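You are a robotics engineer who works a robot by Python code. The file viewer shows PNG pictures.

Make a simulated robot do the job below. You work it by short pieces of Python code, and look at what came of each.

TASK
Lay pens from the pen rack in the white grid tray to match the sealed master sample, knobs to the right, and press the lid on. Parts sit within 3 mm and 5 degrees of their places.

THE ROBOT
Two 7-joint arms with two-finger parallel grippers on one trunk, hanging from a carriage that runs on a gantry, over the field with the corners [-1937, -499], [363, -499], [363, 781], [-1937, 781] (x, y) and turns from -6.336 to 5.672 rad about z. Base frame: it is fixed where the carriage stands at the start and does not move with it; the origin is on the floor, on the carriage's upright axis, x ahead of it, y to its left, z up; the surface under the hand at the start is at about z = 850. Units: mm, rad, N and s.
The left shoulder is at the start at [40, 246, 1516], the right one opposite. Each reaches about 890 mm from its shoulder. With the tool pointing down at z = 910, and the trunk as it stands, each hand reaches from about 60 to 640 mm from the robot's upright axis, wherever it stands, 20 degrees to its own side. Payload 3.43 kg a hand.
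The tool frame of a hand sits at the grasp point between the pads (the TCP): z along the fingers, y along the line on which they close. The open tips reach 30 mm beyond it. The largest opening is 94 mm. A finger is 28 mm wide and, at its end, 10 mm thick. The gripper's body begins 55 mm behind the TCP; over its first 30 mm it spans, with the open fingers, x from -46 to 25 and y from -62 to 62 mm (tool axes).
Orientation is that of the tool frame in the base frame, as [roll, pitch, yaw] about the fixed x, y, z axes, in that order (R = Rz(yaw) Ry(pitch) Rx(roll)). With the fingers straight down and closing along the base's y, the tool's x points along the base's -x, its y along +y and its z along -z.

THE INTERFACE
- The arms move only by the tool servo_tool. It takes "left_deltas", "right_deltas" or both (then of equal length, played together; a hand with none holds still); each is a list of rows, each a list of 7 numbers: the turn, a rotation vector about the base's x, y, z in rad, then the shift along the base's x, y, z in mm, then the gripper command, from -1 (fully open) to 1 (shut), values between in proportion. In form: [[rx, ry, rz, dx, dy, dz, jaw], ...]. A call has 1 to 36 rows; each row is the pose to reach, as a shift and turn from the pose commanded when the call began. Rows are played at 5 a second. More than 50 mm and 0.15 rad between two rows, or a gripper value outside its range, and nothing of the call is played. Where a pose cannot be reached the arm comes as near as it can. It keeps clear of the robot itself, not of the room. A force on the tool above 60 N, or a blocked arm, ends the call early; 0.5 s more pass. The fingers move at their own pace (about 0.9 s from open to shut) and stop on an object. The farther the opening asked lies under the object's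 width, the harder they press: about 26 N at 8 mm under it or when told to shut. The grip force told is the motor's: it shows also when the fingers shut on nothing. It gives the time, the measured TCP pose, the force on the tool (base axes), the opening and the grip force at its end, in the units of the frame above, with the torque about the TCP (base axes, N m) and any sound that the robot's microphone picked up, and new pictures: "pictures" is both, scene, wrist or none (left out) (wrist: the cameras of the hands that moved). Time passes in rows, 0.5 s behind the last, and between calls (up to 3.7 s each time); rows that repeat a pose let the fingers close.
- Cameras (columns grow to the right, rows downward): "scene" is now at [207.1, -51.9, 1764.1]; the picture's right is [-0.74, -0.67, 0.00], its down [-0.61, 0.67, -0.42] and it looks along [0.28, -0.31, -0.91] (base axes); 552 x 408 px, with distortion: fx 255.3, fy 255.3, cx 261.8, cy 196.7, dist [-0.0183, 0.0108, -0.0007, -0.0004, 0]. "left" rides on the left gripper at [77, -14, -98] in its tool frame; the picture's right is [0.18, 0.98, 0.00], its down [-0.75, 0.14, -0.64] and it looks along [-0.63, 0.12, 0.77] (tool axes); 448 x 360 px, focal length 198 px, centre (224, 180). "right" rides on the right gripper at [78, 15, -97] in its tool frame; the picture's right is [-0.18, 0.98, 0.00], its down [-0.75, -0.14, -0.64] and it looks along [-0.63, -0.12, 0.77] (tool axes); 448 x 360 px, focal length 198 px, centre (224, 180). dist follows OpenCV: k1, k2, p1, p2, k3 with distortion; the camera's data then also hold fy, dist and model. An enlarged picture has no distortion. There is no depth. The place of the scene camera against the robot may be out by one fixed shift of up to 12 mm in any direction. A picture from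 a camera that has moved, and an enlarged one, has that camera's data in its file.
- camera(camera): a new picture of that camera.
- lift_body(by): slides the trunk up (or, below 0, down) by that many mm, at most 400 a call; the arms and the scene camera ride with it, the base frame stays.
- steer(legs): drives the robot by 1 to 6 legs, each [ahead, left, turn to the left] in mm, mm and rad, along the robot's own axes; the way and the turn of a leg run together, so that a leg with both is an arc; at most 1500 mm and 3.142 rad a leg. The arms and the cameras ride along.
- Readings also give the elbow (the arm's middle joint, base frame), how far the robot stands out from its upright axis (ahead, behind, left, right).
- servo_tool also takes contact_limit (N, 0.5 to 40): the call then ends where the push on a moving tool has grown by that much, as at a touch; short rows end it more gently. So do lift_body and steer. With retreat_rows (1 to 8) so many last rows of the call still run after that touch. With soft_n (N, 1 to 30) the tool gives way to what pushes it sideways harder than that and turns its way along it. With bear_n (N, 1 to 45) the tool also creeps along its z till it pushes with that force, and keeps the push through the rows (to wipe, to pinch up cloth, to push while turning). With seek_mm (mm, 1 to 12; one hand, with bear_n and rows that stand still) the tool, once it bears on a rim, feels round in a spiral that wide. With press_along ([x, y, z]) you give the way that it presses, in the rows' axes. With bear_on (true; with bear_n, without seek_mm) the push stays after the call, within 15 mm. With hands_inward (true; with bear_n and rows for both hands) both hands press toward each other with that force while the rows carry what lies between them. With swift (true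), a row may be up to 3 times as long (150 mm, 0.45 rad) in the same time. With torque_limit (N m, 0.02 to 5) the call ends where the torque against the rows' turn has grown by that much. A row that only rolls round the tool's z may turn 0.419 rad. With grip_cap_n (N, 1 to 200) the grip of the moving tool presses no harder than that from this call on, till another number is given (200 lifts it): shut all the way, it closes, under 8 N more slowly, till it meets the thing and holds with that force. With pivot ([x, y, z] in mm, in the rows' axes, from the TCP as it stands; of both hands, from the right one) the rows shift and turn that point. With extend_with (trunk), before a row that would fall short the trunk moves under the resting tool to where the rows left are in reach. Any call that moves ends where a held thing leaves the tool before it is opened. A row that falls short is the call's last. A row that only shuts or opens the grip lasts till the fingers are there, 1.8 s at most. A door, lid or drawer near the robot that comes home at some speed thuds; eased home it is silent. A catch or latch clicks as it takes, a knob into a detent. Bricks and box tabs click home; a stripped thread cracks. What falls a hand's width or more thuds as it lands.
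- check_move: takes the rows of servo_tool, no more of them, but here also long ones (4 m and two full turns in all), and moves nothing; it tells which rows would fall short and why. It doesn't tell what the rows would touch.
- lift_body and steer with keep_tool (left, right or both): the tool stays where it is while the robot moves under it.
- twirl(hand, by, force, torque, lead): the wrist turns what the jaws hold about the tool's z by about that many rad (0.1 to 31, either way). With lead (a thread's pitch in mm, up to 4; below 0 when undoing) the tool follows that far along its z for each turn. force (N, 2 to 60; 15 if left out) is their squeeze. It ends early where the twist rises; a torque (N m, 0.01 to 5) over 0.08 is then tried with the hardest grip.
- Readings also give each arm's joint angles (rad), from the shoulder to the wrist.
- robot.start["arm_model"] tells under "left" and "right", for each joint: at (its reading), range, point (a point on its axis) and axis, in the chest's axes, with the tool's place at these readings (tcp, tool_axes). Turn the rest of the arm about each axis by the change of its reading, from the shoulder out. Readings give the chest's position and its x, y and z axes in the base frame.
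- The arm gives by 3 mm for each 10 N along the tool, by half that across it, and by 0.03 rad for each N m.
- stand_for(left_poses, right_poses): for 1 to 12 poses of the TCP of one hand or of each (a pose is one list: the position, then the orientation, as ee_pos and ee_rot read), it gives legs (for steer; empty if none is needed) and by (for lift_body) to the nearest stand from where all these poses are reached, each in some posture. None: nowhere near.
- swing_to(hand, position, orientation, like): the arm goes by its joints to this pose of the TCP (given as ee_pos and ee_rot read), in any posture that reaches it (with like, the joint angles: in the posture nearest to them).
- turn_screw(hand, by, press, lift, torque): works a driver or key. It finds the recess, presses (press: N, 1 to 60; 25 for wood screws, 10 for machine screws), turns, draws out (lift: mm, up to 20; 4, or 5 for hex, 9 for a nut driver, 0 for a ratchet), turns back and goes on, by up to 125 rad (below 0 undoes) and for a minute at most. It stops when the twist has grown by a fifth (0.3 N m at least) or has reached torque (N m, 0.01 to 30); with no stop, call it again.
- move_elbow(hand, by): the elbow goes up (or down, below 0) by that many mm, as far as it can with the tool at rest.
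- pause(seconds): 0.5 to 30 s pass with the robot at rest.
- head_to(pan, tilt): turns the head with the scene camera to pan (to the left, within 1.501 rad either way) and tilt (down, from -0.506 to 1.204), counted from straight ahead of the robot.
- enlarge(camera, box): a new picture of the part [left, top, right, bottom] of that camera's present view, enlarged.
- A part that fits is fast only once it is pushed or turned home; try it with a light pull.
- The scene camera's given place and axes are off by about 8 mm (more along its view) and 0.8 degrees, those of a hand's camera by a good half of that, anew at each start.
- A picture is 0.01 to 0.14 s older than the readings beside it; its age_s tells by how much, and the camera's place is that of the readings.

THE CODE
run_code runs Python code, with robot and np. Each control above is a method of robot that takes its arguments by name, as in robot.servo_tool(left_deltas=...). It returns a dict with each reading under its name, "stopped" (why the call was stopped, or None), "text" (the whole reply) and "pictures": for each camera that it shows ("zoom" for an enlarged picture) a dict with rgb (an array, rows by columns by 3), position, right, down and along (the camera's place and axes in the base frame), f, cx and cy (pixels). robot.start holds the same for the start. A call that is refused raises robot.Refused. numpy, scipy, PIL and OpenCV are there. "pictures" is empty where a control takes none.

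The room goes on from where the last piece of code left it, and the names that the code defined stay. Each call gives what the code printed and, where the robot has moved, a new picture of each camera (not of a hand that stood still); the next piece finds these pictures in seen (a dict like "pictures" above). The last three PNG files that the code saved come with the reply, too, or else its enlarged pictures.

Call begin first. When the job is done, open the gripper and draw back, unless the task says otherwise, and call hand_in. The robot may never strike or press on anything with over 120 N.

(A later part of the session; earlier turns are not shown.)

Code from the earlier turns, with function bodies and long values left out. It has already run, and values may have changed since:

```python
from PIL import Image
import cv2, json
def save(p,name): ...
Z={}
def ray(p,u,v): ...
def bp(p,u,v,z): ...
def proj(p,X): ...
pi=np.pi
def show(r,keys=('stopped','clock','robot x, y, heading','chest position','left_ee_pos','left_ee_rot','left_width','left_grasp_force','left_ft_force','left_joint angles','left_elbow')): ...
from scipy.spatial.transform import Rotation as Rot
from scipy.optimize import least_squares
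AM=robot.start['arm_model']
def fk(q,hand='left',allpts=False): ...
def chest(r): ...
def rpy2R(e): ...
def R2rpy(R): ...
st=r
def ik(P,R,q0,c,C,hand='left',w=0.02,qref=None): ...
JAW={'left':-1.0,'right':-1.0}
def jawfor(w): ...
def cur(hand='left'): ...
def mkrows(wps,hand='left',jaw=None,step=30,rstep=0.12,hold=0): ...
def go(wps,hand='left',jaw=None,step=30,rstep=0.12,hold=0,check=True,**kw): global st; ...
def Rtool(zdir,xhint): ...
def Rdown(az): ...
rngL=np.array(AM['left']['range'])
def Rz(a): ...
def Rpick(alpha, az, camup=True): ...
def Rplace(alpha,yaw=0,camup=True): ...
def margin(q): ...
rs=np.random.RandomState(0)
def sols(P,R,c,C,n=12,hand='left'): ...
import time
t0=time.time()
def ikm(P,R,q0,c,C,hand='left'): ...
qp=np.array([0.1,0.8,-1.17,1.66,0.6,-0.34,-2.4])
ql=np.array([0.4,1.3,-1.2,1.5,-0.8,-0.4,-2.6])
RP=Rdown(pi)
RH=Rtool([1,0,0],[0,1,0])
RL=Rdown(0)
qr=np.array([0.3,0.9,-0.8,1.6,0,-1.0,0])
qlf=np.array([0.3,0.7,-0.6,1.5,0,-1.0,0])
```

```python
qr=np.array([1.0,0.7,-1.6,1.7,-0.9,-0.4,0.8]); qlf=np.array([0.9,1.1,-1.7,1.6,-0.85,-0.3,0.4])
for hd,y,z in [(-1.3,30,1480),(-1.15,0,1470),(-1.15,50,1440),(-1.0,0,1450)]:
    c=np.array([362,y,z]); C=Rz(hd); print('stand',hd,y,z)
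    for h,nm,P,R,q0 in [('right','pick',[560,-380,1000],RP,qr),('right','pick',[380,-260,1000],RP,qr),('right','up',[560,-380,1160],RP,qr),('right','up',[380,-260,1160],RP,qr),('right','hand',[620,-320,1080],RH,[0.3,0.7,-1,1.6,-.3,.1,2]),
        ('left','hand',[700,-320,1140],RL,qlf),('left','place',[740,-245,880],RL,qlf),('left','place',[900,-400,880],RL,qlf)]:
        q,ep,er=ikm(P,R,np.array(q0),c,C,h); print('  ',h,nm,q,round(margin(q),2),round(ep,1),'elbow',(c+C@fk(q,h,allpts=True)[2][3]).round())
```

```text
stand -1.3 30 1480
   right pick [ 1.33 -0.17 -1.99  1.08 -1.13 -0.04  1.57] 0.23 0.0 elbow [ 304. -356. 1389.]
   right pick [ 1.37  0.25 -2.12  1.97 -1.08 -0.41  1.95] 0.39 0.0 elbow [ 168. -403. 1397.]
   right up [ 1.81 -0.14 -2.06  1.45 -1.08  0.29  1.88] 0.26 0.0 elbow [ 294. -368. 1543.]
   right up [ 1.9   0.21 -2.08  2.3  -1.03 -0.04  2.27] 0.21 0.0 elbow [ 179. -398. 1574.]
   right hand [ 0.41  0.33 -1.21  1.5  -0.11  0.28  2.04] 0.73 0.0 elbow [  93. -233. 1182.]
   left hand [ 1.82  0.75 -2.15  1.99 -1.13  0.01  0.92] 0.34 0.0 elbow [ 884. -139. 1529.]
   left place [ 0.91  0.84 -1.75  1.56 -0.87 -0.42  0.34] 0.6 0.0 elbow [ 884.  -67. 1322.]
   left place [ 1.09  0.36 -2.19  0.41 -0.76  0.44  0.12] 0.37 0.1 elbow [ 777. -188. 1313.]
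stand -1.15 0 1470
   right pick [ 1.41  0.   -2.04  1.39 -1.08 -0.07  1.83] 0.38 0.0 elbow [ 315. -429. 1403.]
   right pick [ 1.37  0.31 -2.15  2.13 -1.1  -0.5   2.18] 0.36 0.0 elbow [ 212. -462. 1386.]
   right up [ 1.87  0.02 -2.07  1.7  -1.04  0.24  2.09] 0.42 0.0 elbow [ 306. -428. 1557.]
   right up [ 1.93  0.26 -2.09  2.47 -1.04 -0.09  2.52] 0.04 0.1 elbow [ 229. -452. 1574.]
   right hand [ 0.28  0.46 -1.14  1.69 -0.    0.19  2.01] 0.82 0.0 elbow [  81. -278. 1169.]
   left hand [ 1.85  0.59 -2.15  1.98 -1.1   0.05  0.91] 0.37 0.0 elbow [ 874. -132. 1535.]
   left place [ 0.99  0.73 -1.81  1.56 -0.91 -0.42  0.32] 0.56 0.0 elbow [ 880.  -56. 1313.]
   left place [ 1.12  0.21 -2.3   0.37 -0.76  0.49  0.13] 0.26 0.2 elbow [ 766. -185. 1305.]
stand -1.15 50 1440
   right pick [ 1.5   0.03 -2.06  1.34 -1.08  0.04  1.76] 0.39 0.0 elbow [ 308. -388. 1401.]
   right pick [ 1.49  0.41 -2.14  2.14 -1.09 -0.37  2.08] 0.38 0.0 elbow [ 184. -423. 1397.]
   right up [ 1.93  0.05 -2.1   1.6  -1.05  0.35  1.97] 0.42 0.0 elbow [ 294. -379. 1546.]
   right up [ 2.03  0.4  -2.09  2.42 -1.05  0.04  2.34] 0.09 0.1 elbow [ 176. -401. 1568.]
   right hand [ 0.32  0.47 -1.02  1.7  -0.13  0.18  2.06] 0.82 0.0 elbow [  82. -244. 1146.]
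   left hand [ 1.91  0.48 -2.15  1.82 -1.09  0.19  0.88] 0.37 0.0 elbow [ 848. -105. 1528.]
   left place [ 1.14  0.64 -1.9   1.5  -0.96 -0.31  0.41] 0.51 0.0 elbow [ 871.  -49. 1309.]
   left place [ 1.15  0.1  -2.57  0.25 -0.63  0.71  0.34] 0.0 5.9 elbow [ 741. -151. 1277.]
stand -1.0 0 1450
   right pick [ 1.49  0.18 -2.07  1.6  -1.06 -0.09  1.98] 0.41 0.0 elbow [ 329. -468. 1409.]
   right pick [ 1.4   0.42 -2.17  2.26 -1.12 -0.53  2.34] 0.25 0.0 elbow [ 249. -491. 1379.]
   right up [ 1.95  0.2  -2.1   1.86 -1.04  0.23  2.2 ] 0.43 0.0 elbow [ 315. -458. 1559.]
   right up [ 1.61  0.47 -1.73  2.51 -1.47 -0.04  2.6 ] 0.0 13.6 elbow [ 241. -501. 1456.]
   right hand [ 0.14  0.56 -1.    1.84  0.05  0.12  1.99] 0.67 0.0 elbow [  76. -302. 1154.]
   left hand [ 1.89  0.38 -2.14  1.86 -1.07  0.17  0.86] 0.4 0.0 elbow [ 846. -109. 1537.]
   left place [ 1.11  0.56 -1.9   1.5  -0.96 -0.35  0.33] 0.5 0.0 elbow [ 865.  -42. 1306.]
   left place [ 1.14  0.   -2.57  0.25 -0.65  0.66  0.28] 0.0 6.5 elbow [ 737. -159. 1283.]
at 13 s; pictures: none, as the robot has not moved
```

```python
def steer_to(x,y,h,**kw):
    global st
    x0,y0,h0=st['robot x, y, heading']; d=Rz(h0).T@np.array([x-x0,y-y0,0])
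    legs=[]
    if np.linalg.norm(d)>1: legs.append([float(d[0]),float(d[1]),0])
    if abs(h-h0)>0.005: legs.append([0,0,float(h-h0)])
    st=robot.steer(legs=legs,**kw); show(st); return st
def swing(hand,P,R,q0):
    global st
    c,C=chest(st); q,ep,er=ikm(P,R,np.array(q0),c,C,hand); print('ik',q,round(ep,1))
    st=robot.swing_to(hand=hand,position=[float(v) for v in P],orientation=R2rpy(R),like=[float(v) for v in q])
    print(st['stopped'],st[hand+'_ee_pos'],st[hand+'_ee_rot'],st[hand+'_joint angles'],st[hand+'_elbow'],st['chest position']); return st
steer_to(360,0,-1.3)
swing('left',[700,-300,1160],RL,qlf)
```

```text
stopped : None | clock : 15.2 | robot x, y, heading : [358.9, 8.6, -1.299] | chest position : [361.3, 3.4, 1515.4] | left_ee_pos : [414.9, -458.3, 1158.3] | left_ee_rot : [-3.139, 0.001, 1.841] | left_width : 94.3 | left_grasp_force : 0.0 | left_ft_force : [0.5, -0.6, -0.5] | left_joint angles : [0.45, -0.218, -0.74, 1.504, 0.368, -2.004, 0.415] | left_elbow : [566.4, -150.5, 1233.7] | 
ik [ 1.77  0.85 -2.14  2.12 -1.14 -0.1   0.95] 0.0
None [701.5, -300.9, 1159.9] [3.137, 0.001, -0.002] [1.78, 0.848, -2.157, 2.128, -1.131, -0.105, 0.941] [900.7, -139.0, 1550.8] [359.9, 2.8, 1516.1]
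at 19 s; pictures: scene, right, left
```

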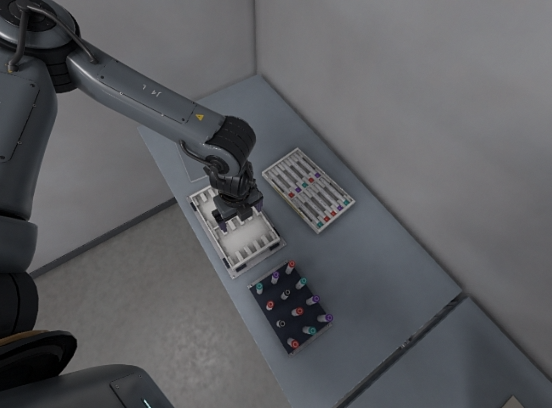

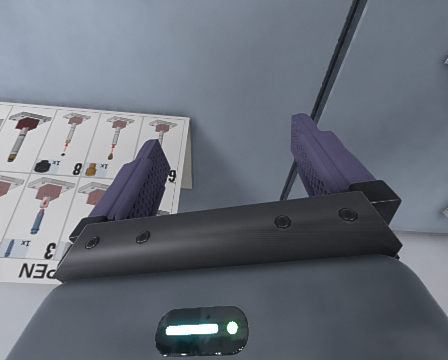

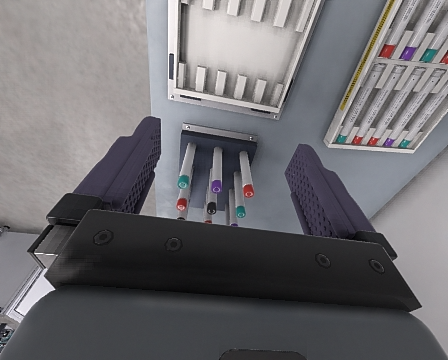

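```python
swing('right',[360,-330,1160],RP,[1.8,0.2,-2.08,2.2,-1.03,0,2.2])
st=robot.lift_body(by=-50); print(st['text'])
r=robot.head_to(pan=0.55,tilt=1.15)
```

```text
ik [ 1.78  0.33 -2.13  2.2  -1.06 -0.11  2.05] 0.0
None [359.7, -330.9, 1160.7] [3.139, 0.002, 3.138] [1.738, 0.365, -2.077, 2.197, -1.11, -0.122, 2.037] [128.6, -438.9, 1557.3] [359.9, 2.8, 1515.6]
clock: 25.1
left_ee_pos: [699.7, -299.5, 1109.7]
left_ee_rot: [3.137, -0.001, -0.002]
left_ft_force: [-0.3, 0.9, -0.4]
left_ft_torque: [-0.01, 0.0, 0.01]
left_width: 94.3
left_grasp_force: 0.2
left_joint angles: [1.792, 0.841, -2.171, 2.129, -1.122, -0.099, 0.946]
left_elbow: [898.8, -138.2, 1504.7]
right_ee_pos: [360.5, -329.8, 1109.1]
right_ee_rot: [3.139, 0.002, 3.138]
right_ft_force: [-0.3, 0.2, 0.4]
right_ft_torque: [0.0, -0.01, 0.01]
right_width: 93.9
right_grasp_force: 0.0
right_joint angles: [1.749, 0.36, -2.091, 2.199, -1.096, -0.119, 2.04]
right_elbow: [127.9, -438.3, 1507.6]
trunk travel left (down, up): [-619.0, 162.0]
robot x, y, heading: [358.9, 8.6, -1.299]
stands out: [447.0, 94.0, 561.0, 415.0]
chest position: [360.6, 1.8, 1465.7]
chest axes: [[0.2672, -0.9636, 0.0001], [0.9636, 0.2672, 0.0], [-0.0001, 0.0001, 1.0]]
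head pan, tilt: [0.7, 1.1]
at 26 s; pictures: scene, right, left
```

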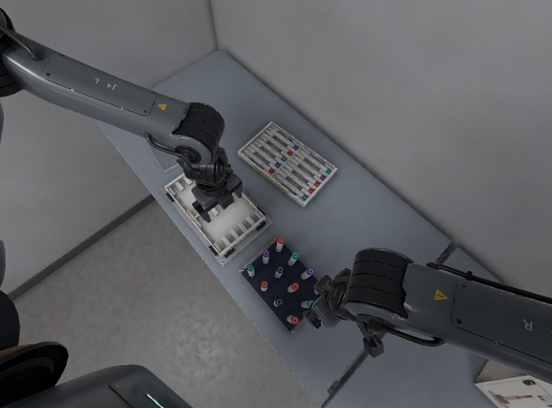

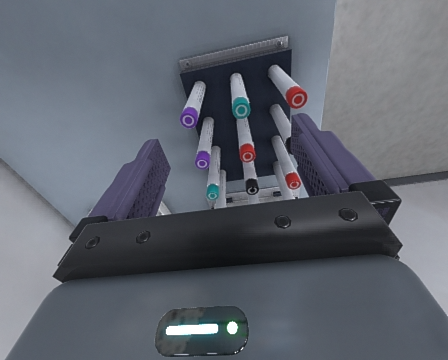

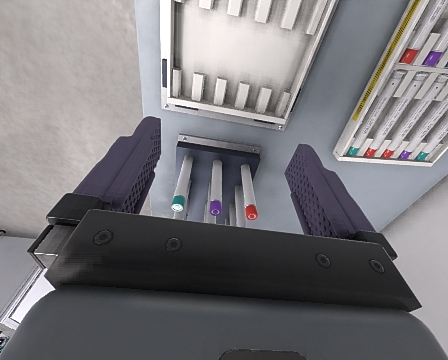

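```python
def tri(obs):
    A=np.zeros((3,3)); b=np.zeros(3)
    for p,u,v in obs:
        o,d=ray(p,u,v); M=np.eye(3)-np.outer(d,d); A+=M; b+=M@o
    X=np.linalg.solve(A,b); return X
pr,pl=seen['right'],seen['left']
print({k:v for k,v in pr.items() if k!='rgb'})
print(tri([(pr,189,119),(Z['rack'],419,178)]),tri([(pr,297,100),(Z['rack'],308,289)]),tri([(pl,216,211),(Z['rack'],191,82)]))
CMD={'left':(np.array([700,-300,1110.]),RL.copy()),'right':(np.array([360,-330,1110.]),RP.copy())}
def cur(hand='left'): return CMD[hand][0].copy(),CMD[hand][1].copy()
def meas(hand): return np.array(st[hand+'_ee_pos'],float),rpy2R(st[hand+'_ee_rot'])
def okmove(t): return 'fall short' not in t
LOG=[]
def go(wps,hand='left',jaw=None,step=30,rstep=0.12,hold=0,check=True,quiet=False,**kw):
    global st
    rows=mkrows(wps,hand,jaw,step,rstep,hold)
    assert len(rows)<=36,len(rows)
    if check:
        t=robot.check_move(**{hand+'_deltas':rows})['text']
        if not okmove(t): raise RuntimeError(t)
    r=robot.servo_tool(**{hand+'_deltas':rows},**kw); st=r
    if jaw is not None: JAW[hand]=jaw
    P0,R0=CMD[hand]
    if r['stopped']:
        print('STOPPED',r['stopped']); CMD[hand]=meas(hand)
    else:
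        CMD[hand]=(P0+np.array(rows[-1][3:6]),Rot.from_rotvec(rows[-1][:3]).as_matrix()@R0)
    Pm,Rm=meas(hand); e=Pm-CMD[hand][0]; er=Rot.from_matrix(Rm@CMD[hand][1].T).as_rotvec()
    LOG.append((hand,CMD[hand][0].copy(),e,er))
    if not quiet: print(hand,'cmd',CMD[hand][0],'err',e,'mrad',(er*1000).round(),'F',r[hand+'_ft_force'],'w',r[hand+'_width'],'g',r[hand+'_grasp_force'],'cz',r['chest position'][2])
    return r
go([([760,-250,1150],RL)],'left',hold=1)
r=go([([440,-320,1090],RP)],'right',hold=1,pictures='wrist'); print(r['text'])
z=robot.enlarge(camera='right',box=[170,0,330,130])['pictures']['zoom']; print({k:v for k,v in z.items() if k!='rgb'},z['rgb'].shape)
```

```text
{'position': array([ 281.2, -316. , 1206.8]), 'right': array([0.19, 0.98, 0.01]), 'down': array([ 0.75, -0.15,  0.64]), 'along': array([ 0.63, -0.12, -0.77]), 'f': 197.8, 'cx': 224.0, 'cy': 180.0, 'age_s': 0.086}
[ 380.95 -383.54  955.42] [ 372.89 -252.71  989.87] [ 549.05 -314.44 1006.46]
left cmd [ 760. -250. 1150.] err [-1.   0.6  1.2] mrad [-5.  0. -4.] F [0.0, 0.9, 0.4] w 94.3 g 0.0 cz 1465.7
right cmd [ 440. -320. 1090.] err [-0.9  1.3 -2.4] mrad [-3.  3. -4.] F [-0.1, -0.2, -0.2] w 93.9 g 0.0 cz 1465.7
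clock: 28.4
left_ee_pos: [758.9, -249.3, 1151.1]
left_ee_rot: [3.137, 0.0, -0.004]
left_ft_force: [0.4, -0.5, 0.7]
left_ft_torque: [0.01, 0.01, -0.02]
left_width: 94.3
left_grasp_force: 0.1
left_joint angles: [1.936, 1.14, -2.187, 2.264, -1.257, -0.065, 0.792]
left_elbow: [939.5, -45.9, 1508.1]
right_ee_pos: [439.1, -318.7, 1087.6]
right_ee_rot: [-3.139, -0.003, 3.138]
right_ft_force: [-0.1, -0.2, -0.2]
right_ft_torque: [-0.01, 0.0, 0.03]
right_width: 93.9
right_grasp_force: 0.0
right_joint angles: [1.663, 0.124, -2.033, 1.979, -1.122, -0.089, 2.087]
right_elbow: [211.3, -432.2, 1483.6]
right joints allow a turn about the tool's z of: [0.873, -5.411]
trunk travel left (down, up): [-619.0, 162.0]
robot x, y, heading: [358.8, 8.6, -1.299]
stands out: [442.0, 94.0, 621.0, 337.0]
chest position: [360.4, 1.9, 1465.7]
chest axes: [[0.2672, -0.9637, 0.0], [0.9637, 0.2672, -0.0002], [0.0002, 0.0, 1.0]]
head pan, tilt: [0.548, 1.15]
{'position': array([ 361. , -304.2, 1187.6]), 'right': array([ 0.19,  0.98, -0.  ]), 'down': array([ 0.76, -0.14,  0.64]), 'along': array([ 0.63, -0.12, -0.77]), 'f': 547.9, 'cx': 152.0, 'cy': 498.5, 'age_s': 0.1} (360, 448, 3)
at 28 s; pictures: scene, right, left, 035_zoom.png
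```

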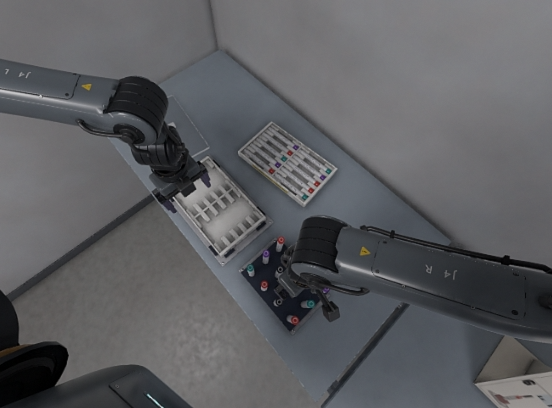

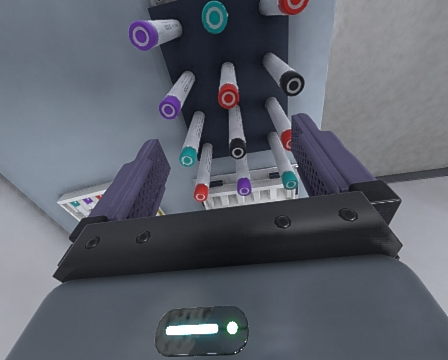

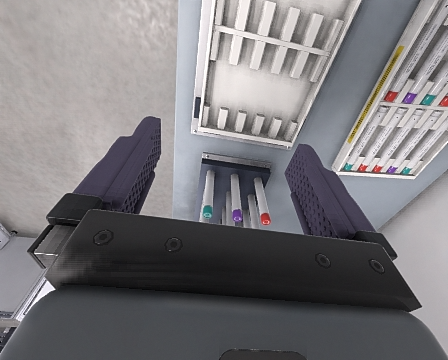

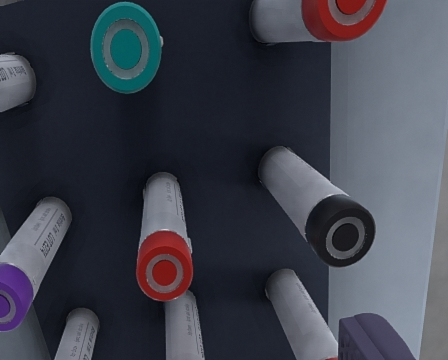

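```python
pr2=seen['right']
g=[tri([(pr,189,119),(pr2,141,36)]),tri([(pr,241,109),(pr2,215,17)]),tri([(pr,247,156),(pr2,229,98)]),tri([(pr,202,162),(pr2,170,110)])]
print(g)
def rectify(p,cx,cy,z,w,h,s,yaw=0):
    # top view: columns along -x (right), rows along +y (toward the robot)
    a=(np.arange(int(w*s))-(int(w*s)-1)/2)/s; b=(np.arange(int(h*s))-(int(h*s)-1)/2)/s
    A,B=np.meshgrid(a,b); L=np.stack([-A,B,0*A],-1)@Rz(yaw).T+np.array([cx,cy,z])
    uv=proj(p,L.reshape(-1,3)).reshape(*A.shape,2).astype(np.float32)-PIX
    return cv2.remap(np.asarray(p['rgb']),uv[...,0],uv[...,1],cv2.INTER_LINEAR),L
PIX=0.5
def zoom(cam,u,v,half):
    W,H=(552,408) if cam=='scene' else (448,360)
    hw=half*W/H; u=np.clip(u,hw,W-hw); v=np.clip(v,half,H-half)
    return robot.enlarge(camera=cam,box=[float(u-hw),float(v-half),float(u+hw),float(v+half)])['pictures']['zoom']
z=zoom('right',229,98,30); im,L=rectify(z,g[2][0],g[2][1],g[2][2],40,40,10); Image.fromarray(im).save('a.png')
z=zoom('right',215,17,30); im,L=rectify(z,g[1][0],g[1][1],g[1][2],40,40,10); Image.fromarray(im).save('b.png')
```

```text
[array([ 360.78, -369.59,  998.83]), array([ 360.64, -311.67,  998.12]), array([ 419.01, -311.79, 1000.46]), array([ 421.3 , -370.68,  994.2 ])]
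at 28 s; pictures: a.png, b.png
```

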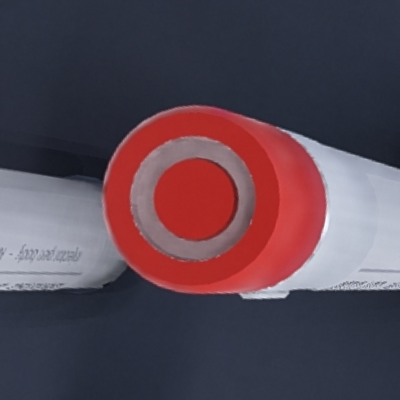

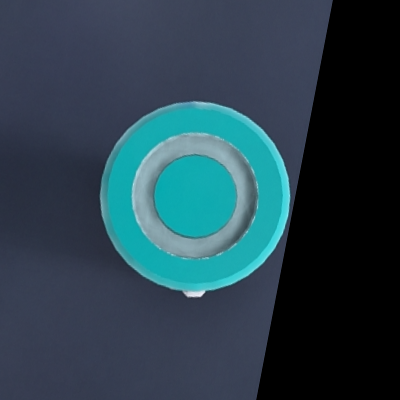

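```python
PEN={}
for ci in range(4):
    for ri in range(3): PEN[(ci,ri)]=np.array([540-60*ci-1.2*(ri-1),-316+1.7*ci-60*(ri-1),999.])
s_=8; yy,xx=np.mgrid[-72:73,-72:73]/s_; rr=np.hypot(xx,yy)
TPL=cv2.GaussianBlur(((rr>4.2)&(rr<6.3)).astype(np.float32),(0,0),2.0); MSK=(rr<8.3).astype(np.float32)
def findring(p,X,win=44):
    im,L=rectify(p,X[0],X[1],X[2],win,win,s_)
    gch=im.min(2).astype(np.float32)
    m=cv2.matchTemplate(gch,TPL,cv2.TM_CCOEFF_NORMED,mask=MSK); m[~np.isfinite(m)]=0; m[m>1.01]=0
    i,j=np.unravel_index(m.argmax(),m.shape)
    if not(0<i<m.shape[0]-1 and 0<j<m.shape[1]-1): return None,0
    di=0.5*(m[i-1,j]-m[i+1,j])/(m[i-1,j]-2*m[i,j]+m[i+1,j]); dj=0.5*(m[i,j-1]-m[i,j+1])/(m[i,j-1]-2*m[i,j]+m[i,j+1])
    P=L[i+72,j+72]+np.array([-dj,di,0])/s_
    return P,m[i,j]
CAMT={'left':np.array([77,-14,-98.]),'right':np.array([78,15,-97.])}
def lookpose(hand,T,az,tilt,dist,roll=0):
    h=np.array([np.cos(az),np.sin(az),0]); R=Rtool(h*np.sin(tilt)+np.array([0,0,-np.cos(tilt)]),h)
    R=R@Rot.from_euler('x',roll).as_matrix()
    d=np.array([-np.sin(0.38),0,np.cos(0.38)])
    return np.array(T,float)-R@(CAMT[hand]+d*dist),R
VIEWS=[]
def grabrings(hand):
    p=robot.camera(camera=hand)['pictures'][hand]; obs={}
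    for k,X in PEN.items():
        u,v=proj(p,X)[0]
        if not(12<u<436 and 10<v<205): continue
        dd=np.linalg.norm(X-p['position']); z=zoom(hand,u,v,max(30,26*198/dd*1.2))
        P,sc=findring(z,X)
        if P is not None and sc>0.72:
            d=P-z['position']; obs[k]=(np.array([d@z['right'],d@z['down']])/(d@z['along']),sc)
    VIEWS.append(dict(hand=hand,p=p,meas=meas(hand),cmd=cur(hand),obs=obs)); print('  n',len(obs),[round(float(o[1]),2) for o in obs.values()])
t0=time.time(); grabrings('right'); print(time.time()-t0)
T=[450,-314,1000]
for az,tilt,dist,roll in [(pi,0.35,230,0),(pi-0.6,0.1,210,0),(pi,-0.2,230,0),(pi+0.8,0.1,230,0),(pi+1.6,0.1,220,0)]:
    P,R=lookpose('right',T,az,tilt,dist,roll); print(P)
```

```text
n 10 [0.89, 0.83, 0.86, 0.9, 0.92, 0.91, 0.94, 0.88, 0.96, 0.89]
7.856781721115112
[ 483.11 -329.   1112.03]
[ 449.69 -331.97 1097.52]
[ 419.67 -329.   1112.82]
[ 463.8  -321.32 1116.74]
[ 464.79 -306.44 1107.13]
at 28 s; pictures: 048_zoom.png, 049_zoom.png, 050_zoom.png
```

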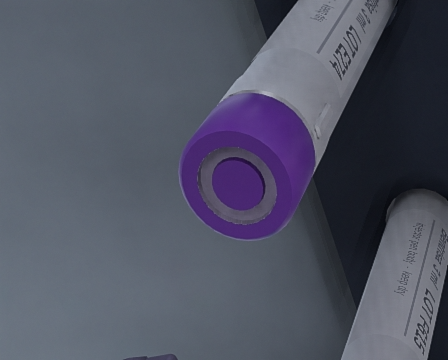

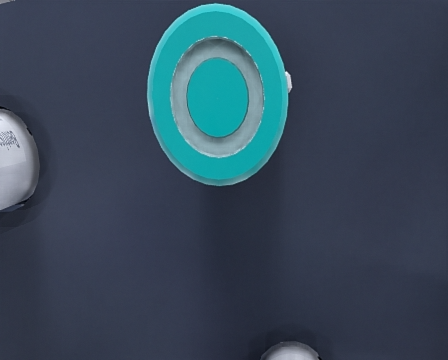

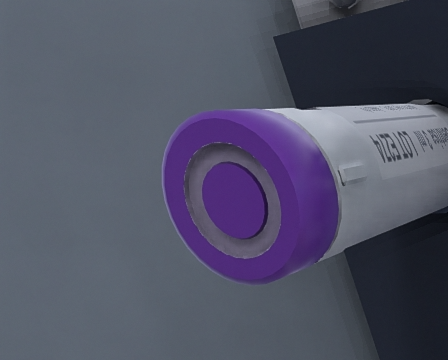

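```python
go([([800,-250,1150],RL)],'left',hold=1)
for az,tilt,dist,roll,T in [(pi,0.35,230,0,[450,-314,1000]),(pi-0.6,0.1,220,0,[450,-314,1000]),(pi,-0.25,230,0,[450,-314,1000]),(pi+0.7,0.1,230,0.2,[440,-314,1000]),(pi+1.4,0.1,230,0,[440,-314,1000]),(pi+2.2,0.2,230,0,[430,-314,1000]),(pi+0.9,0.2,230,-0.3,[440,-314,1000]),(pi,0.1,220,0.3,[450,-314,1000])]:
    P,R=lookpose('right',T,az,tilt,dist,roll)
    if P[2]<1095: print('low',P); continue
    try:
        go([(P,R)],'right',hold=2); grabrings('right')
    except RuntimeError as e: print(az,tilt,e)
```

```text
left cmd [ 800. -250. 1150.] err [-0.3 -2.3  1.8] mrad [-4.  0. -4.] F [0.2, -0.1, -0.3] w 94.3 g 0.1 cz 1465.7
right cmd [ 483.11 -329.   1112.03] err [-0.21  0.9  -0.13] mrad [ 1. -0. -3.] F [-0.4, 1.1, -1.2] w 93.9 g 0.0 cz 1467.1
  n 9 [0.94, 0.95, 0.97, 0.96, 0.92, 0.95, 0.93, 0.9, 0.85]
right cmd [ 447.41 -330.4  1107.13] err [-0.21  0.5   1.07] mrad [-3. -0. -0.] F [0.4, -0.9, -1.3] w 93.9 g 0.0 cz 1471.3
  n 10 [0.88, 0.9, 0.93, 0.94, 0.94, 0.93, 0.95, 0.92, 0.95, 0.87]
right cmd [ 414.07 -329.   1111.16] err [-0.67  0.9   2.04] mrad [-2.  1.  2.] F [-0.5, 0.0, 0.3] w 93.9 g 0.2 cz 1471.3
  n 9 [0.78, 0.73, 0.79, 0.86, 0.89, 0.88, 0.91, 0.88, 0.88]
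right cmd [ 437.94 -304.67 1117.39] err [-0.74 -0.43 -0.19] mrad [-0.  4. -3.] F [-0.7, 0.4, -1.4] w 93.9 g 0.1 cz 1473.0
  n 9 [0.9, 0.86, 0.91, 0.92, 0.95, 0.95, 0.92, 0.93, 0.97]
right cmd [ 455.52 -312.25 1116.74] err [ 0.38 -0.05 -0.04] mrad [0. 3. 4.] F [0.9, 0.1, 0.5] w 93.9 g 0.0 cz 1471.2
  n 11 [0.92, 0.77, 0.93, 0.84, 0.93, 0.98, 0.92, 0.95, 0.95, 0.93, 0.87]
right cmd [ 432.71 -292.24 1115.72] err [-0.51  0.84  0.18] mrad [-4.  1. -1.] F [0.7, 0.0, 1.5] w 93.9 g 0.1 cz 1469.9
  n 10 [0.93, 0.91, 0.93, 0.95, 0.97, 0.94, 0.96, 0.93, 0.91, 0.87]
right cmd [ 486.97 -333.29 1106.27] err [0.13 1.09 0.53] mrad [-3. -1.  0.] F [0.0, 0.5, -0.3] w 93.9 g 0.0 cz 1473.5
  n 9 [0.88, 0.79, 0.89, 0.98, 0.88, 0.92, 0.9, 0.81, 0.8]
right cmd [ 457.09 -296.62 1106.77] err [ 0.01  0.12 -1.47] mrad [ 0. -5. -4.] F [-0.1, 0.4, 0.6] w 93.9 g 0.0 cz 1470.3
  n 9 [0.91, 0.87, 0.86, 0.92, 0.9, 0.95, 0.94, 0.84, 0.8]
at 45 s; pictures: scene, right, left, 160_zoom.png, 161_zoom.png, 162_zoom.png
```

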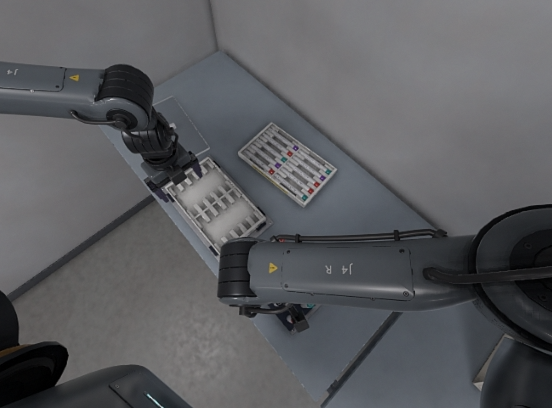

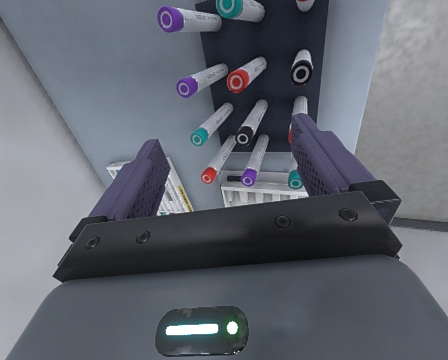

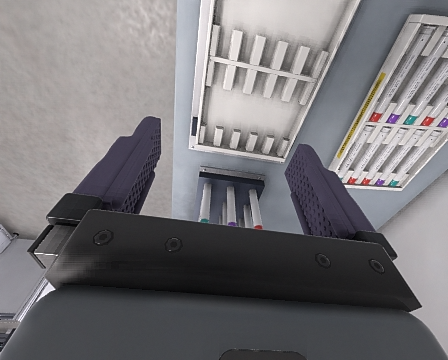

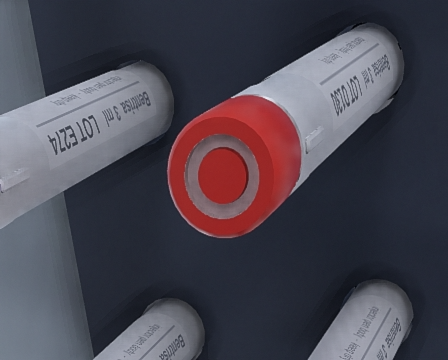

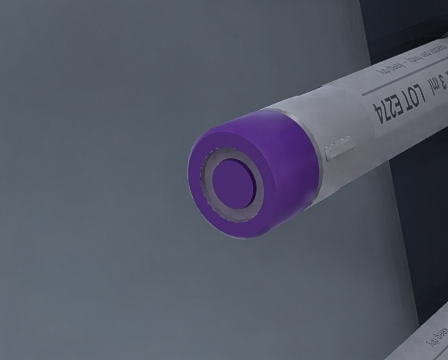

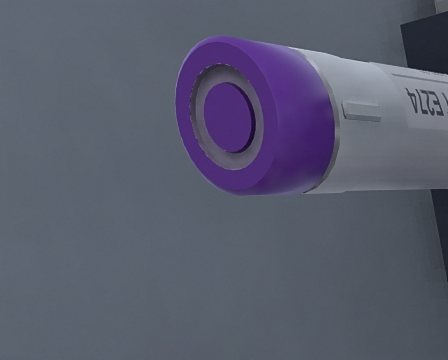

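```python
go([([330,-420,1130],RP)],'right',hold=1)
try: go([([230,-420,1130],RP)],'right',hold=1)
except RuntimeError as e: print(e)
for az,tilt,dist,roll,T in [(0,0.0,230,0,[480,-314,1000]),(0,0.35,230,0,[490,-314,1000]),(0.7,0.1,230,0.2,[490,-314,1000]),(1.4,0.1,230,0,[490,-314,1000]),(0.7,0.2,230,-0.3,[490,-314,1000]),(0,-0.25,230,0,[480,-314,1000]),(-0.7,0.1,230,0,[490,-314,1000]),(-1.3,0.1,230,0,[490,-314,1000]),(0,0.1,225,0.3,[490,-314,1000])]:
    P,R=lookpose('left',T,az,tilt,dist,roll)
    if P[2]<1095: print('low',P); continue
    try:
        go([(P,R)],'left',hold=2); grabrings('left')
    except RuntimeError as e: print(az,tilt,e)
```

```text
right cmd [ 330. -420. 1130.] err [-1.5 -0.1  0.5] mrad [ 2.  1. -2.] F [-0.6, -0.1, -0.3] w 93.9 g 0.0 cz 1470.6
right cmd [ 230. -420. 1130.] err [ 0.4  0.7 -0.3] mrad [-2.  0. -3.] F [-0.5, -0.6, -0.5] w 93.9 g 0.2 cz 1470.6
left cmd [ 488.31 -328.   1115.59] err [-1.11 -0.6  -0.19] mrad [-5. -2. -5.] F [-0.3, -0.9, 0.0] w 94.3 g 0.1 cz 1474.9
  n 8 [0.95, 0.92, 0.92, 0.9, 0.91, 0.93, 0.75, 0.82]
left cmd [ 458.17 -328.   1111.43] err [0.03 0.4  1.07] mrad [ 1.  1. -2.] F [0.1, 0.6, -0.7] w 94.3 g 0.0 cz 1470.8
  n 8 [0.92, 0.88, 0.89, 0.94, 0.92, 0.94, 0.93, 0.88]
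left cmd [ 511.52 -343.84 1110.79] err [ 1.98  0.34 -0.09] mrad [ 4. -2.  0.] F [0.2, 0.2, -0.2] w 94.3 g 0.0 cz 1472.7
  n 9 [0.94, 0.91, 0.92, 0.89, 0.9, 0.92, 0.78, 0.82, 0.73]
left cmd [ 503.24 -319.6  1115.85] err [-0.94  0.9   0.65] mrad [-1.  1.  2.] F [-0.8, -0.3, 0.2] w 94.3 g 0.1 cz 1472.7
  n 9 [0.93, 0.89, 0.89, 0.93, 0.91, 0.91, 0.87, 0.86, 0.88]
left cmd [ 465.43 -307.52 1113.93] err [-0.93 -0.18  0.17] mrad [-2.  1. -1.] F [-0.1, 0.0, -0.4] w 94.3 g 0.1 cz 1473.2
  n 10 [0.92, 0.83, 0.83, 0.93, 0.89, 0.88, 0.91, 0.89, 0.81, 0.79]
left cmd [ 516.65 -328.   1109.94] err [ 0.45 -1.   -1.34] mrad [-3.  3. -3.] F [0.6, 0.1, 0.1] w 94.3 g 0.1 cz 1473.2
  n 4 [0.88, 0.84, 0.87, 0.85]
left cmd [ 478.48 -322.6  1115.85] err [ 0.32 -0.3  -0.75] mrad [ 2. -3.  1.] F [-0.5, 0.5, -0.6] w 94.3 g 0.1 cz 1474.7
  n 9 [0.85, 0.92, 0.94, 0.91, 0.93, 0.95, 0.84, 0.8, 0.86]
left cmd [ 475.64 -314.59 1115.85] err [-0.84  0.49 -0.25] mrad [ 6. -1.  1.] F [-0.1, -0.7, -0.7] w 94.3 g 0.1 cz 1476.2
  n 9 [0.89, 0.92, 0.91, 0.92, 0.96, 0.88, 0.89, 0.87, 0.74]
left cmd [ 486.26 -360.16 1101.99] err [-0.86  0.46  1.21] mrad [-1. -3. -2.] F [0.0, 0.0, -0.4] w 94.3 g 0.0 cz 1475.5
  n 6 [0.87, 0.95, 0.86, 0.9, 0.95, 0.79]
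at 66 s; pictures: scene, right, left, 294_zoom.png, 295_zoom.png, 296_zoom.png
```

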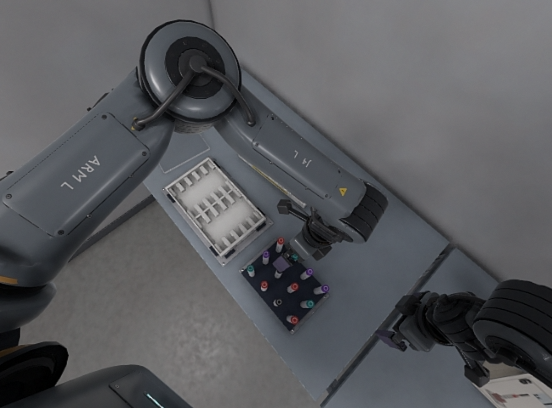

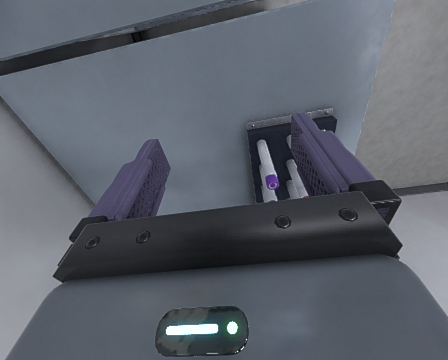

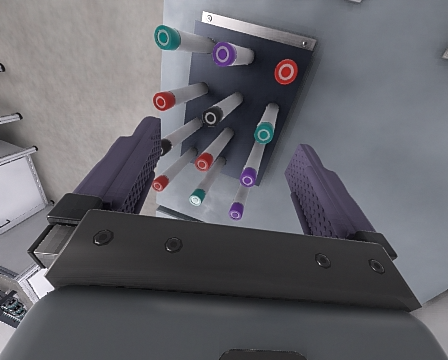

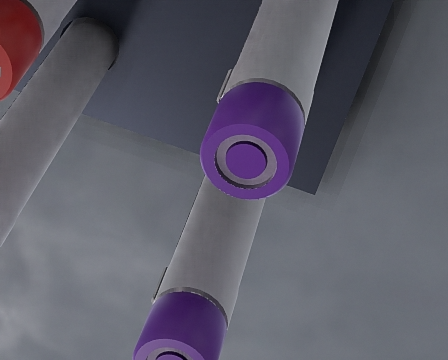

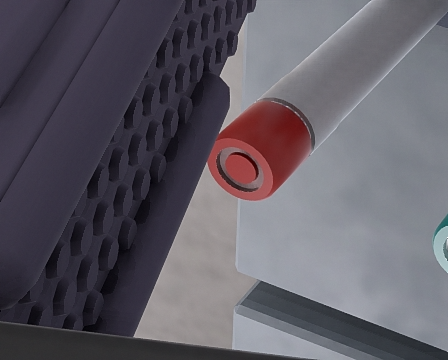

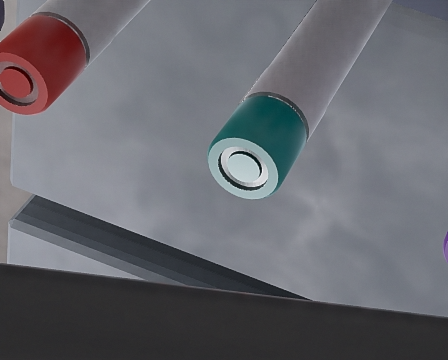

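```python
def camR(p): return np.stack([p['right'],p['down'],p['along']],1)
HE0={}
for h in ['left','right']:
    ts=[];Rs=[]
    for v in VIEWS:
        if v['hand']==h:
            P,R=v['meas']; ts.append(R.T@(v['p']['position']-P)); Rs.append(R.T@camR(v['p']))
    HE0[h]=(np.mean(ts,0),Rot.from_matrix(np.array(Rs)).mean().as_matrix()); print(h,np.mean(ts,0),np.std(ts,0))
def blend(a,b,w=0.5):
    return a[0]*(1-w)+b[0]*w, Rot.from_rotvec(Rot.from_matrix(b[1]@a[1].T).as_rotvec()*w).as_matrix()@a[1]
keys=list(PEN)
def solveBA(w):
    pri=[blend(v['meas'],v['cmd'],w) for v in VIEWS]
    def unpack(x):
        he={h:(HE0[h][0]+x[6*i:6*i+3],HE0[h][1]@Rot.from_rotvec(x[6*i+3:6*i+6]/1000).as_matrix()) for i,h in enumerate(['left','right'])}
        pts={k:PEN[k]+x[12+3*i:15+3*i] for i,k in enumerate(keys)}
        return he,pts,x[48:].reshape(-1,6)
    def f(x):
        he,pts,dv=unpack(x); out=[]
        for v,(P,R),d in zip(VIEWS,pri,dv):
            P=P+d[:3]; R=Rot.from_rotvec(d[3:]/1000).as_matrix()@R
            t,Rc=he[v['hand']]; o=P+R@t; Rw=R@Rc
            for k,(n,sc) in v['obs'].items():
                q=Rw.T@(pts[k]-o); out+=list((q[:2]/q[2]-n)/0.001)
        nimg=len(out)
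        out+=list((dv[:,:3]/0.5).ravel())+list((dv[:,3:]/2.0).ravel())+list(x[:12]/np.array([5,5,5,10,10,10]*2))
        f.n=nimg
        return np.array(out)
    s=least_squares(f,np.zeros(48+6*len(VIEWS)),loss='soft_l1',f_scale=1.5)
    he,pts,dv=unpack(s.x); e=f(s.x); cov=np.linalg.inv(s.jac.T@s.jac)
    print('w',w,'cost',s.cost,'img rms',e[:f.n].std(),'dv',dv.std(0)); print(' he',s.x[:12],'\n sd',np.sqrt(np.diag(cov))[:15])
    return he,pts,dv
for w in [0,1,0.6]: HE,pts,dv=solveBA(w)
for k in keys: print(k,pts[k])
```

```text
left [ 76.11 -14.37 -98.14] [0.86 1.01 0.84]
right [ 78.36  14.18 -96.71] [0.59 0.54 1.38]
w 0 cost 31.88656368417913 img rms 0.16265591524238326 dv [0.45 0.37 0.63 0.67 0.61 0.84]
 he [ -2.88  -3.58   5.22 -10.07   3.05  -7.36  -5.77  -0.62  -3.42   5.48  -6.61  -4.02] 
 sd [0.94 0.58 1.77 2.01 2.81 3.66 0.82 0.53 1.82 1.87 2.82 3.52 0.74 0.64 0.72]
w 1 cost 30.68050879398931 img rms 0.1954377128598426 dv [0.4  0.36 0.36 0.71 0.92 1.65]
 he [ -3.42  -2.86   6.91 -11.08   0.74  -7.36  -6.89  -0.75  -1.85   7.05  -5.96  -1.79] 
 sd [0.88 0.56 1.64 2.02 2.84 3.64 0.77 0.53 1.67 1.9  2.84 3.51 0.68 0.6  0.69]
w 0.6 cost 17.09266729870328 img rms 0.15412210857437583 dv [0.28 0.25 0.26 0.52 0.53 1.  ]
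 he [ -3.15  -3.1    6.18 -10.71   1.52  -7.28  -6.41  -0.7   -2.59   6.44  -6.24  -2.58] 
 sd [0.85 0.54 1.59 2.   2.77 3.58 0.75 0.52 1.62 1.87 2.79 3.44 0.66 0.56 0.68]
(0, 0) [ 539.9  -255.98 1003.33]
(0, 1) [ 539.99 -313.83 1003.03]
(0, 2) [ 539.99 -371.66 1003.08]
(1, 0) [ 482.08 -256.02 1003.31]
(1, 1) [ 482.11 -313.83 1003.26]
(1, 2) [ 482.13 -371.66 1003.22]
(2, 0) [ 424.27 -256.05 1003.43]
(2, 1) [ 424.32 -313.87 1003.23]
(2, 2) [ 424.33 -371.69 1003.16]
(3, 0) [ 366.4  -256.03 1003.12]
(3, 1) [ 366.47 -313.92 1003.37]
(3, 2) [ 366.6  -371.71 1003.21]
at 66 s; pictures: none, as the robot has not moved
```

```python
def campose_as_tool(p,h):
    R=camR(p)@HE0[h][1].T; R=Rot.from_matrix(R).as_matrix(); return np.array(p['position'])-R@HE0[h][0],R
for v in VIEWS:
    v['cam']=campose_as_tool(v['p'],v['hand'])
    print(v['hand'],v['cam'][0]-v['cmd'][0],v['meas'][0]-v['cmd'][0],Rot.from_matrix(v['cam'][1]@v['cmd'][1].T).as_rotvec()*1000,Rot.from_matrix(v['meas'][1]@v['cmd'][1].T).as_rotvec()*1000)
sv=[v['meas'] for v in VIEWS]
for v in VIEWS: v['meas']=v['cam']
HEc,ptsc,dvc=solveBA(0)
for v,m in zip(VIEWS,sv): v['meas']=m
print(dvc)
```

```text
right [-0.95  1.06  0.72] [-0.9  1.3 -2.4] [-2.83  2.65 -3.64] [-2.59  3.   -3.59]
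right [ 0.35 -0.02 -1.22] [-0.21  0.9  -0.13] [-0.92 -0.53 -3.36] [ 0.56 -0.   -2.8 ]
right [0.18 0.76 1.21] [-0.21  0.5   1.07] [-2.58  0.77 -0.13] [-3.26 -0.19 -0.34]
right [0.52 0.28 0.82] [-0.67  0.9   2.04] [-1.08  1.14  1.35] [-1.54  1.    2.2 ]
right [-0.41 -0.3  -0.15] [-0.74 -0.43 -0.19] [ 0.28  0.36 -1.25] [-0.1   3.84 -2.65]
right [-0.75 -0.86  0.73] [ 0.38 -0.05 -0.04] [-1.91  1.97  3.09] [0.43 2.54 4.33]
right [-0.76  0.49 -0.8 ] [-0.51  0.84  0.18] [-4.99  2.03 -0.03] [-4.5   1.08 -1.13]
right [-0.93  0.55 -0.63] [0.13 1.09 0.53] [-2.57 -0.21 -1.53] [-3.03 -0.6   0.07]
right [-0.3   0.36 -0.76] [ 0.01  0.12 -1.47] [ 2.99 -3.14 -1.7 ] [ 0.4  -5.   -3.63]
left [-0.6   0.03 -0.32] [-1.11 -0.6  -0.19] [-4.71 -0.8  -3.54] [-4.6  -1.99 -5.  ]
left [-0.15  0.2   1.12] [0.03 0.4  1.07] [ 1.33 -0.97 -2.93] [ 0.56  1.   -1.8 ]
left [0.18 0.61 0.49] [ 1.98  0.34 -0.09] [ 4.23 -2.32 -0.06] [ 3.79 -2.04  0.16]
left [-0.12  0.87  1.09] [-0.94  0.9   0.65] [-1.14 -0.51  1.64] [-0.89  0.75  2.06]
left [-1.02  0.81 -0.62] [-0.93 -0.18  0.17] [-0.34  2.1  -0.67] [-1.73  1.16 -1.12]
left [-1.32 -1.07 -0.46] [ 0.45 -1.   -1.34] [-1.16  5.28 -2.95] [-2.51  3.01 -3.35]
left [-0.31 -1.55  0.22] [ 0.32 -0.3  -0.75] [ 0.21 -3.26 -0.64] [ 2.09 -3.07  1.36]
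left [ 0.26 -0.09  0.32] [-0.84  0.49 -0.25] [ 5.26 -0.34  0.95] [ 5.51 -1.15  1.25]
left [ 0.21 -0.46 -1.11] [-0.86  0.46  1.21] [-1.16 -2.91 -0.42] [-1.4  -3.   -2.14]
w 0 cost 35.20897417013005 img rms 0.1610634274656905 dv [0.56 0.44 0.57 0.76 0.64 0.72]
 he [ -4.17  -3.02   7.36 -10.62   2.25  -8.02  -6.79  -1.2   -1.47   6.72  -5.92  -3.72] 
 sd [0.98 0.57 1.86 2.01 2.82 3.67 0.83 0.52 1.9  1.89 2.83 3.52 0.75 0.68 0.8 ]
[[ 0.3  -0.15 -0.94  0.18  0.6   0.38]
 [-0.1   0.47  0.78  0.7   0.72 -0.08]
 [-0.29 -0.27 -0.59 -0.67  0.52  0.02]
 [-0.55  0.3   0.26 -0.14 -0.31  0.94]
 [-0.08  0.1  -0.52  0.55  0.59 -1.11]
 [-0.14  0.96 -0.46  1.61  0.05 -0.36]
 [ 0.16 -0.12  0.48 -0.19 -0.63  0.97]
 [ 0.75 -0.02  0.71  0.1  -0.32  0.07]
 [-0.13 -0.39  0.06 -0.86 -0.13 -1.1 ]
 [-0.29  0.08  0.39  0.35  0.56  0.18]
 [ 0.31  0.05 -0.56  0.02 -0.28  0.31]
 [ 0.47  0.14 -0.73 -0.07 -0.45  0.2 ]
 [-0.99 -0.6  -0.25 -0.93  0.36 -0.84]
 [ 0.7  -0.95  0.55 -1.06 -1.12  0.07]
 [ 1.31  0.15 -0.01  0.25 -1.23 -0.2 ]
 [ 0.05  0.56  0.05  1.35 -0.13  1.75]
 [-0.29 -0.63 -0.17 -1.24  0.43 -0.89]
 [-0.89  0.19  1.2   0.45  1.24 -0.  ]]
at 66 s; pictures: none, as the robot has not moved
```

```python
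def bestpose(m,cm,cmd):
    a=blend(m,cm,0.5); return blend(a,cmd,0.45)[0],blend(a,cmd,0.2)[1]
sv=[v['meas'] for v in VIEWS]
for v in VIEWS: v['meas']=bestpose(v['meas'],v['cam'],v['cmd'])
HE,pts,dv=solveBA(0)
for v,m in zip(VIEWS,sv): v['meas']=m
PEN={k:pts[k].copy() for k in keys}; print(PEN[(0,0)],PEN[(3,2)])
def fixcam(p,h,usecmd=True):
    cm=campose_as_tool(p,h)
    P,R=bestpose(meas(h),cm,cur(h)) if usecmd else blend(meas(h),cm,0.5)
    q=dict(p); Rw=R@HE[h][1]; q.update(position=P+R@HE[h][0],right=Rw[:,0],down=Rw[:,1],along=Rw[:,2],tool=(P,R)); return q
def shot(h,box=None,usecmd=True):
    p=robot.camera(camera=h)['pictures'][h] if box is None else robot.enlarge(camera=h,box=[float(b) for b in box])['pictures']['zoom']
    return fixcam(p,h,usecmd)
def shotat(h,X,halfmm,usecmd=True):
    p=shot(h,usecmd=usecmd); u,v=proj(p,X)[0]; d=np.linalg.norm(np.array(X)-p['position'])
    return fixcam(zoom(h,u,v,float(np.clip(halfmm*198/d,30,178))),h,usecmd)
go([([560,-320,1110],RL),([700,-320,1110],RL)],'left',hold=1)
TV=[]
for T in [[720,-316,870],[870,-316,870]]:
    P,R=lookpose('left',T,0,0.38,260); go([(P,R)],'left',hold=2)
    TV.append(shot('left',[100,0,348,200])); save(TV[-1],f'tv{len(TV)}.png')
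```

```text
w 0 cost 13.78133218727643 img rms 0.13305279648503462 dv [0.28 0.23 0.21 0.41 0.44 0.67]
 he [ -3.36  -3.16   6.29 -10.54   2.33  -7.94  -6.42  -0.83  -2.44   6.17  -5.95  -3.71] 
 sd [0.85 0.54 1.59 1.99 2.77 3.59 0.75 0.52 1.62 1.86 2.77 3.44 0.65 0.57 0.67]
[ 539.69 -256.12 1003.43] [ 366.68 -371.86 1003.3 ]
left cmd [ 700. -320. 1110.] err [ 0.7 -1.3 -0.8] mrad [ 2. -0.  0.] F [-0.3, -0.2, -0.3] w 94.3 g 0.0 cz 1472.3
left cmd [ 684.84 -330.   1010.43] err [-0.94  1.7   2.37] mrad [-3.  3.  1.] F [0.2, 0.2, 0.2] w 94.3 g 0.0 cz 1470.9
left cmd [ 834.84 -330.   1010.43] err [-0.44  1.5  -3.13] mrad [-3.  5. -1.] F [-0.3, 1.3, -0.7] w 94.3 g 0.0 cz 1468.6
at 71 s; pictures: scene, left, tv1.png, tv2.png
```

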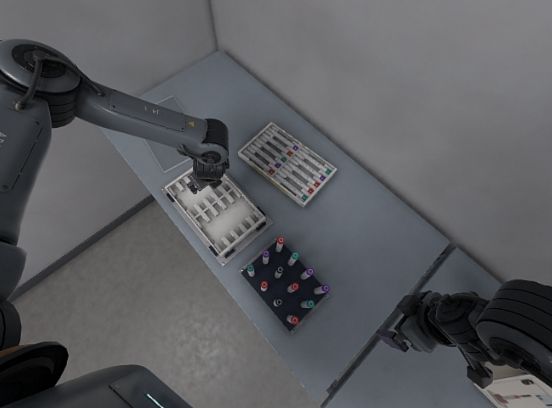

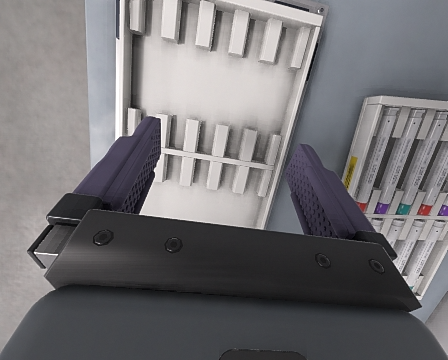

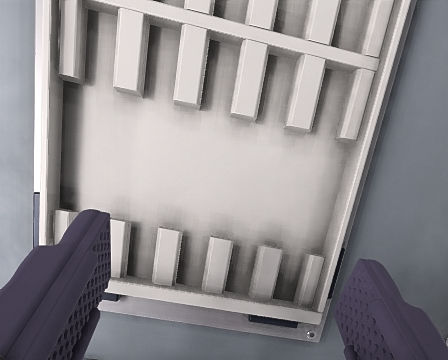

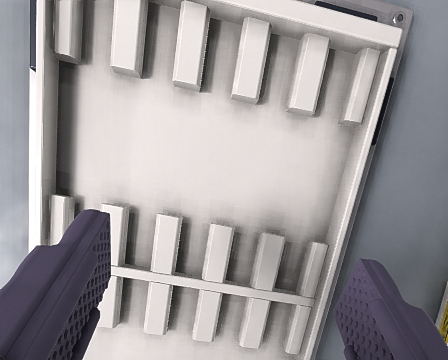

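```python
def mosaic(h,box=(56,0,392,180),k=4,usecmd=True):
    base=shot(h,usecmd=usecmd); W,H=448,360; tw,th=W//k,H//k
    l,t,r_,b=box; out=np.zeros((H*k,W*k,3),np.uint8)
    for y in range(t,b,th):
        for x in range(l,r_,tw):
            x=min(x,W-tw); y=min(y,H-th)
            z=robot.enlarge(camera=h,box=[x,y,x+tw,y+th])['pictures']['zoom']
            assert abs(z['f']-base['f']*k)<1 and abs(z['cx']-(224-x)*k)<0.6,(z['f'],z['cx'],z['cy'])
            out[y*k:y*k+H,x*k:x*k+W]=z['rgb']
    q=dict(base); q.update(rgb=out,f=z['f'],cx=224*k,cy=180*k); return q
from PIL import ImageDraw
def topview(p,cx,cy,z,w,h,s,grid=10,name=None,marks=(),yaw=0):
    im,L=rectify(p,cx,cy,z,w,h,s,yaw); I=Image.fromarray(im); d=ImageDraw.Draw(I); H,W=im.shape[:2]
    def px(x,y):
        l=Rz(yaw).T@np.array([x-cx,y-cy,0]); return (-l[0]*s+(W-1)/2,l[1]*s+(H-1)/2)
    if grid and yaw==0:
        for x in np.arange(np.ceil((cx-w/2)/grid)*grid,cx+w/2,grid):
            u=px(x,cy)[0]; d.line([(u,0),(u,8)],fill=(255,0,0)); d.line([(u,H-8),(u,H)],fill=(255,0,0))
            if x%(2*grid)==0: d.text((u-9,9),str(int(x)),fill=(255,0,0))
        for y in np.arange(np.ceil((cy-h/2)/grid)*grid,cy+h/2,grid):
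            v=px(cx,y)[1]; d.line([(0,v),(8,v)],fill=(255,0,0)); d.line([(W-8,v),(W,v)],fill=(255,0,0))
            if y%(2*grid)==0: d.text((9,v-5),str(int(y)),fill=(255,0,0))
    for m in marks:
        d.line([px(*q[:2]) for q in m],fill=(0,255,0))
    if name: I.save(name)
    return I
M=[]
M.append(mosaic('left'))
for T in [[795,-316,870],[715,-316,870]]:
    P,R=lookpose('left',T,0,0.38,260); go([(P,R)],'left',hold=2); M.append(mosaic('left'))
for i,m in enumerate(M): Image.fromarray(m['rgb'][:720,224:1568]).save(f'm{i}.png'); print(m['position'])
```

```text
left cmd [ 759.84 -330.   1010.43] err [-0.44  1.3  -2.43] mrad [ 2. -2.  2.] F [0.7, -0.4, 0.2] w 94.3 g 0.1 cz 1468.6
left cmd [ 679.84 -330.   1010.43] err [-1.34  1.   -1.23] mrad [ 1. -2.  1.] F [0.1, -0.1, 0.1] w 94.3 g 0.0 cz 1469.5
[ 868.77 -311.74 1121.04]
[ 793.19 -311.85 1121.66]
[ 712.64 -311.79 1122.38]
at 73 s; pictures: scene, left, m0.png, m1.png, m2.png
```

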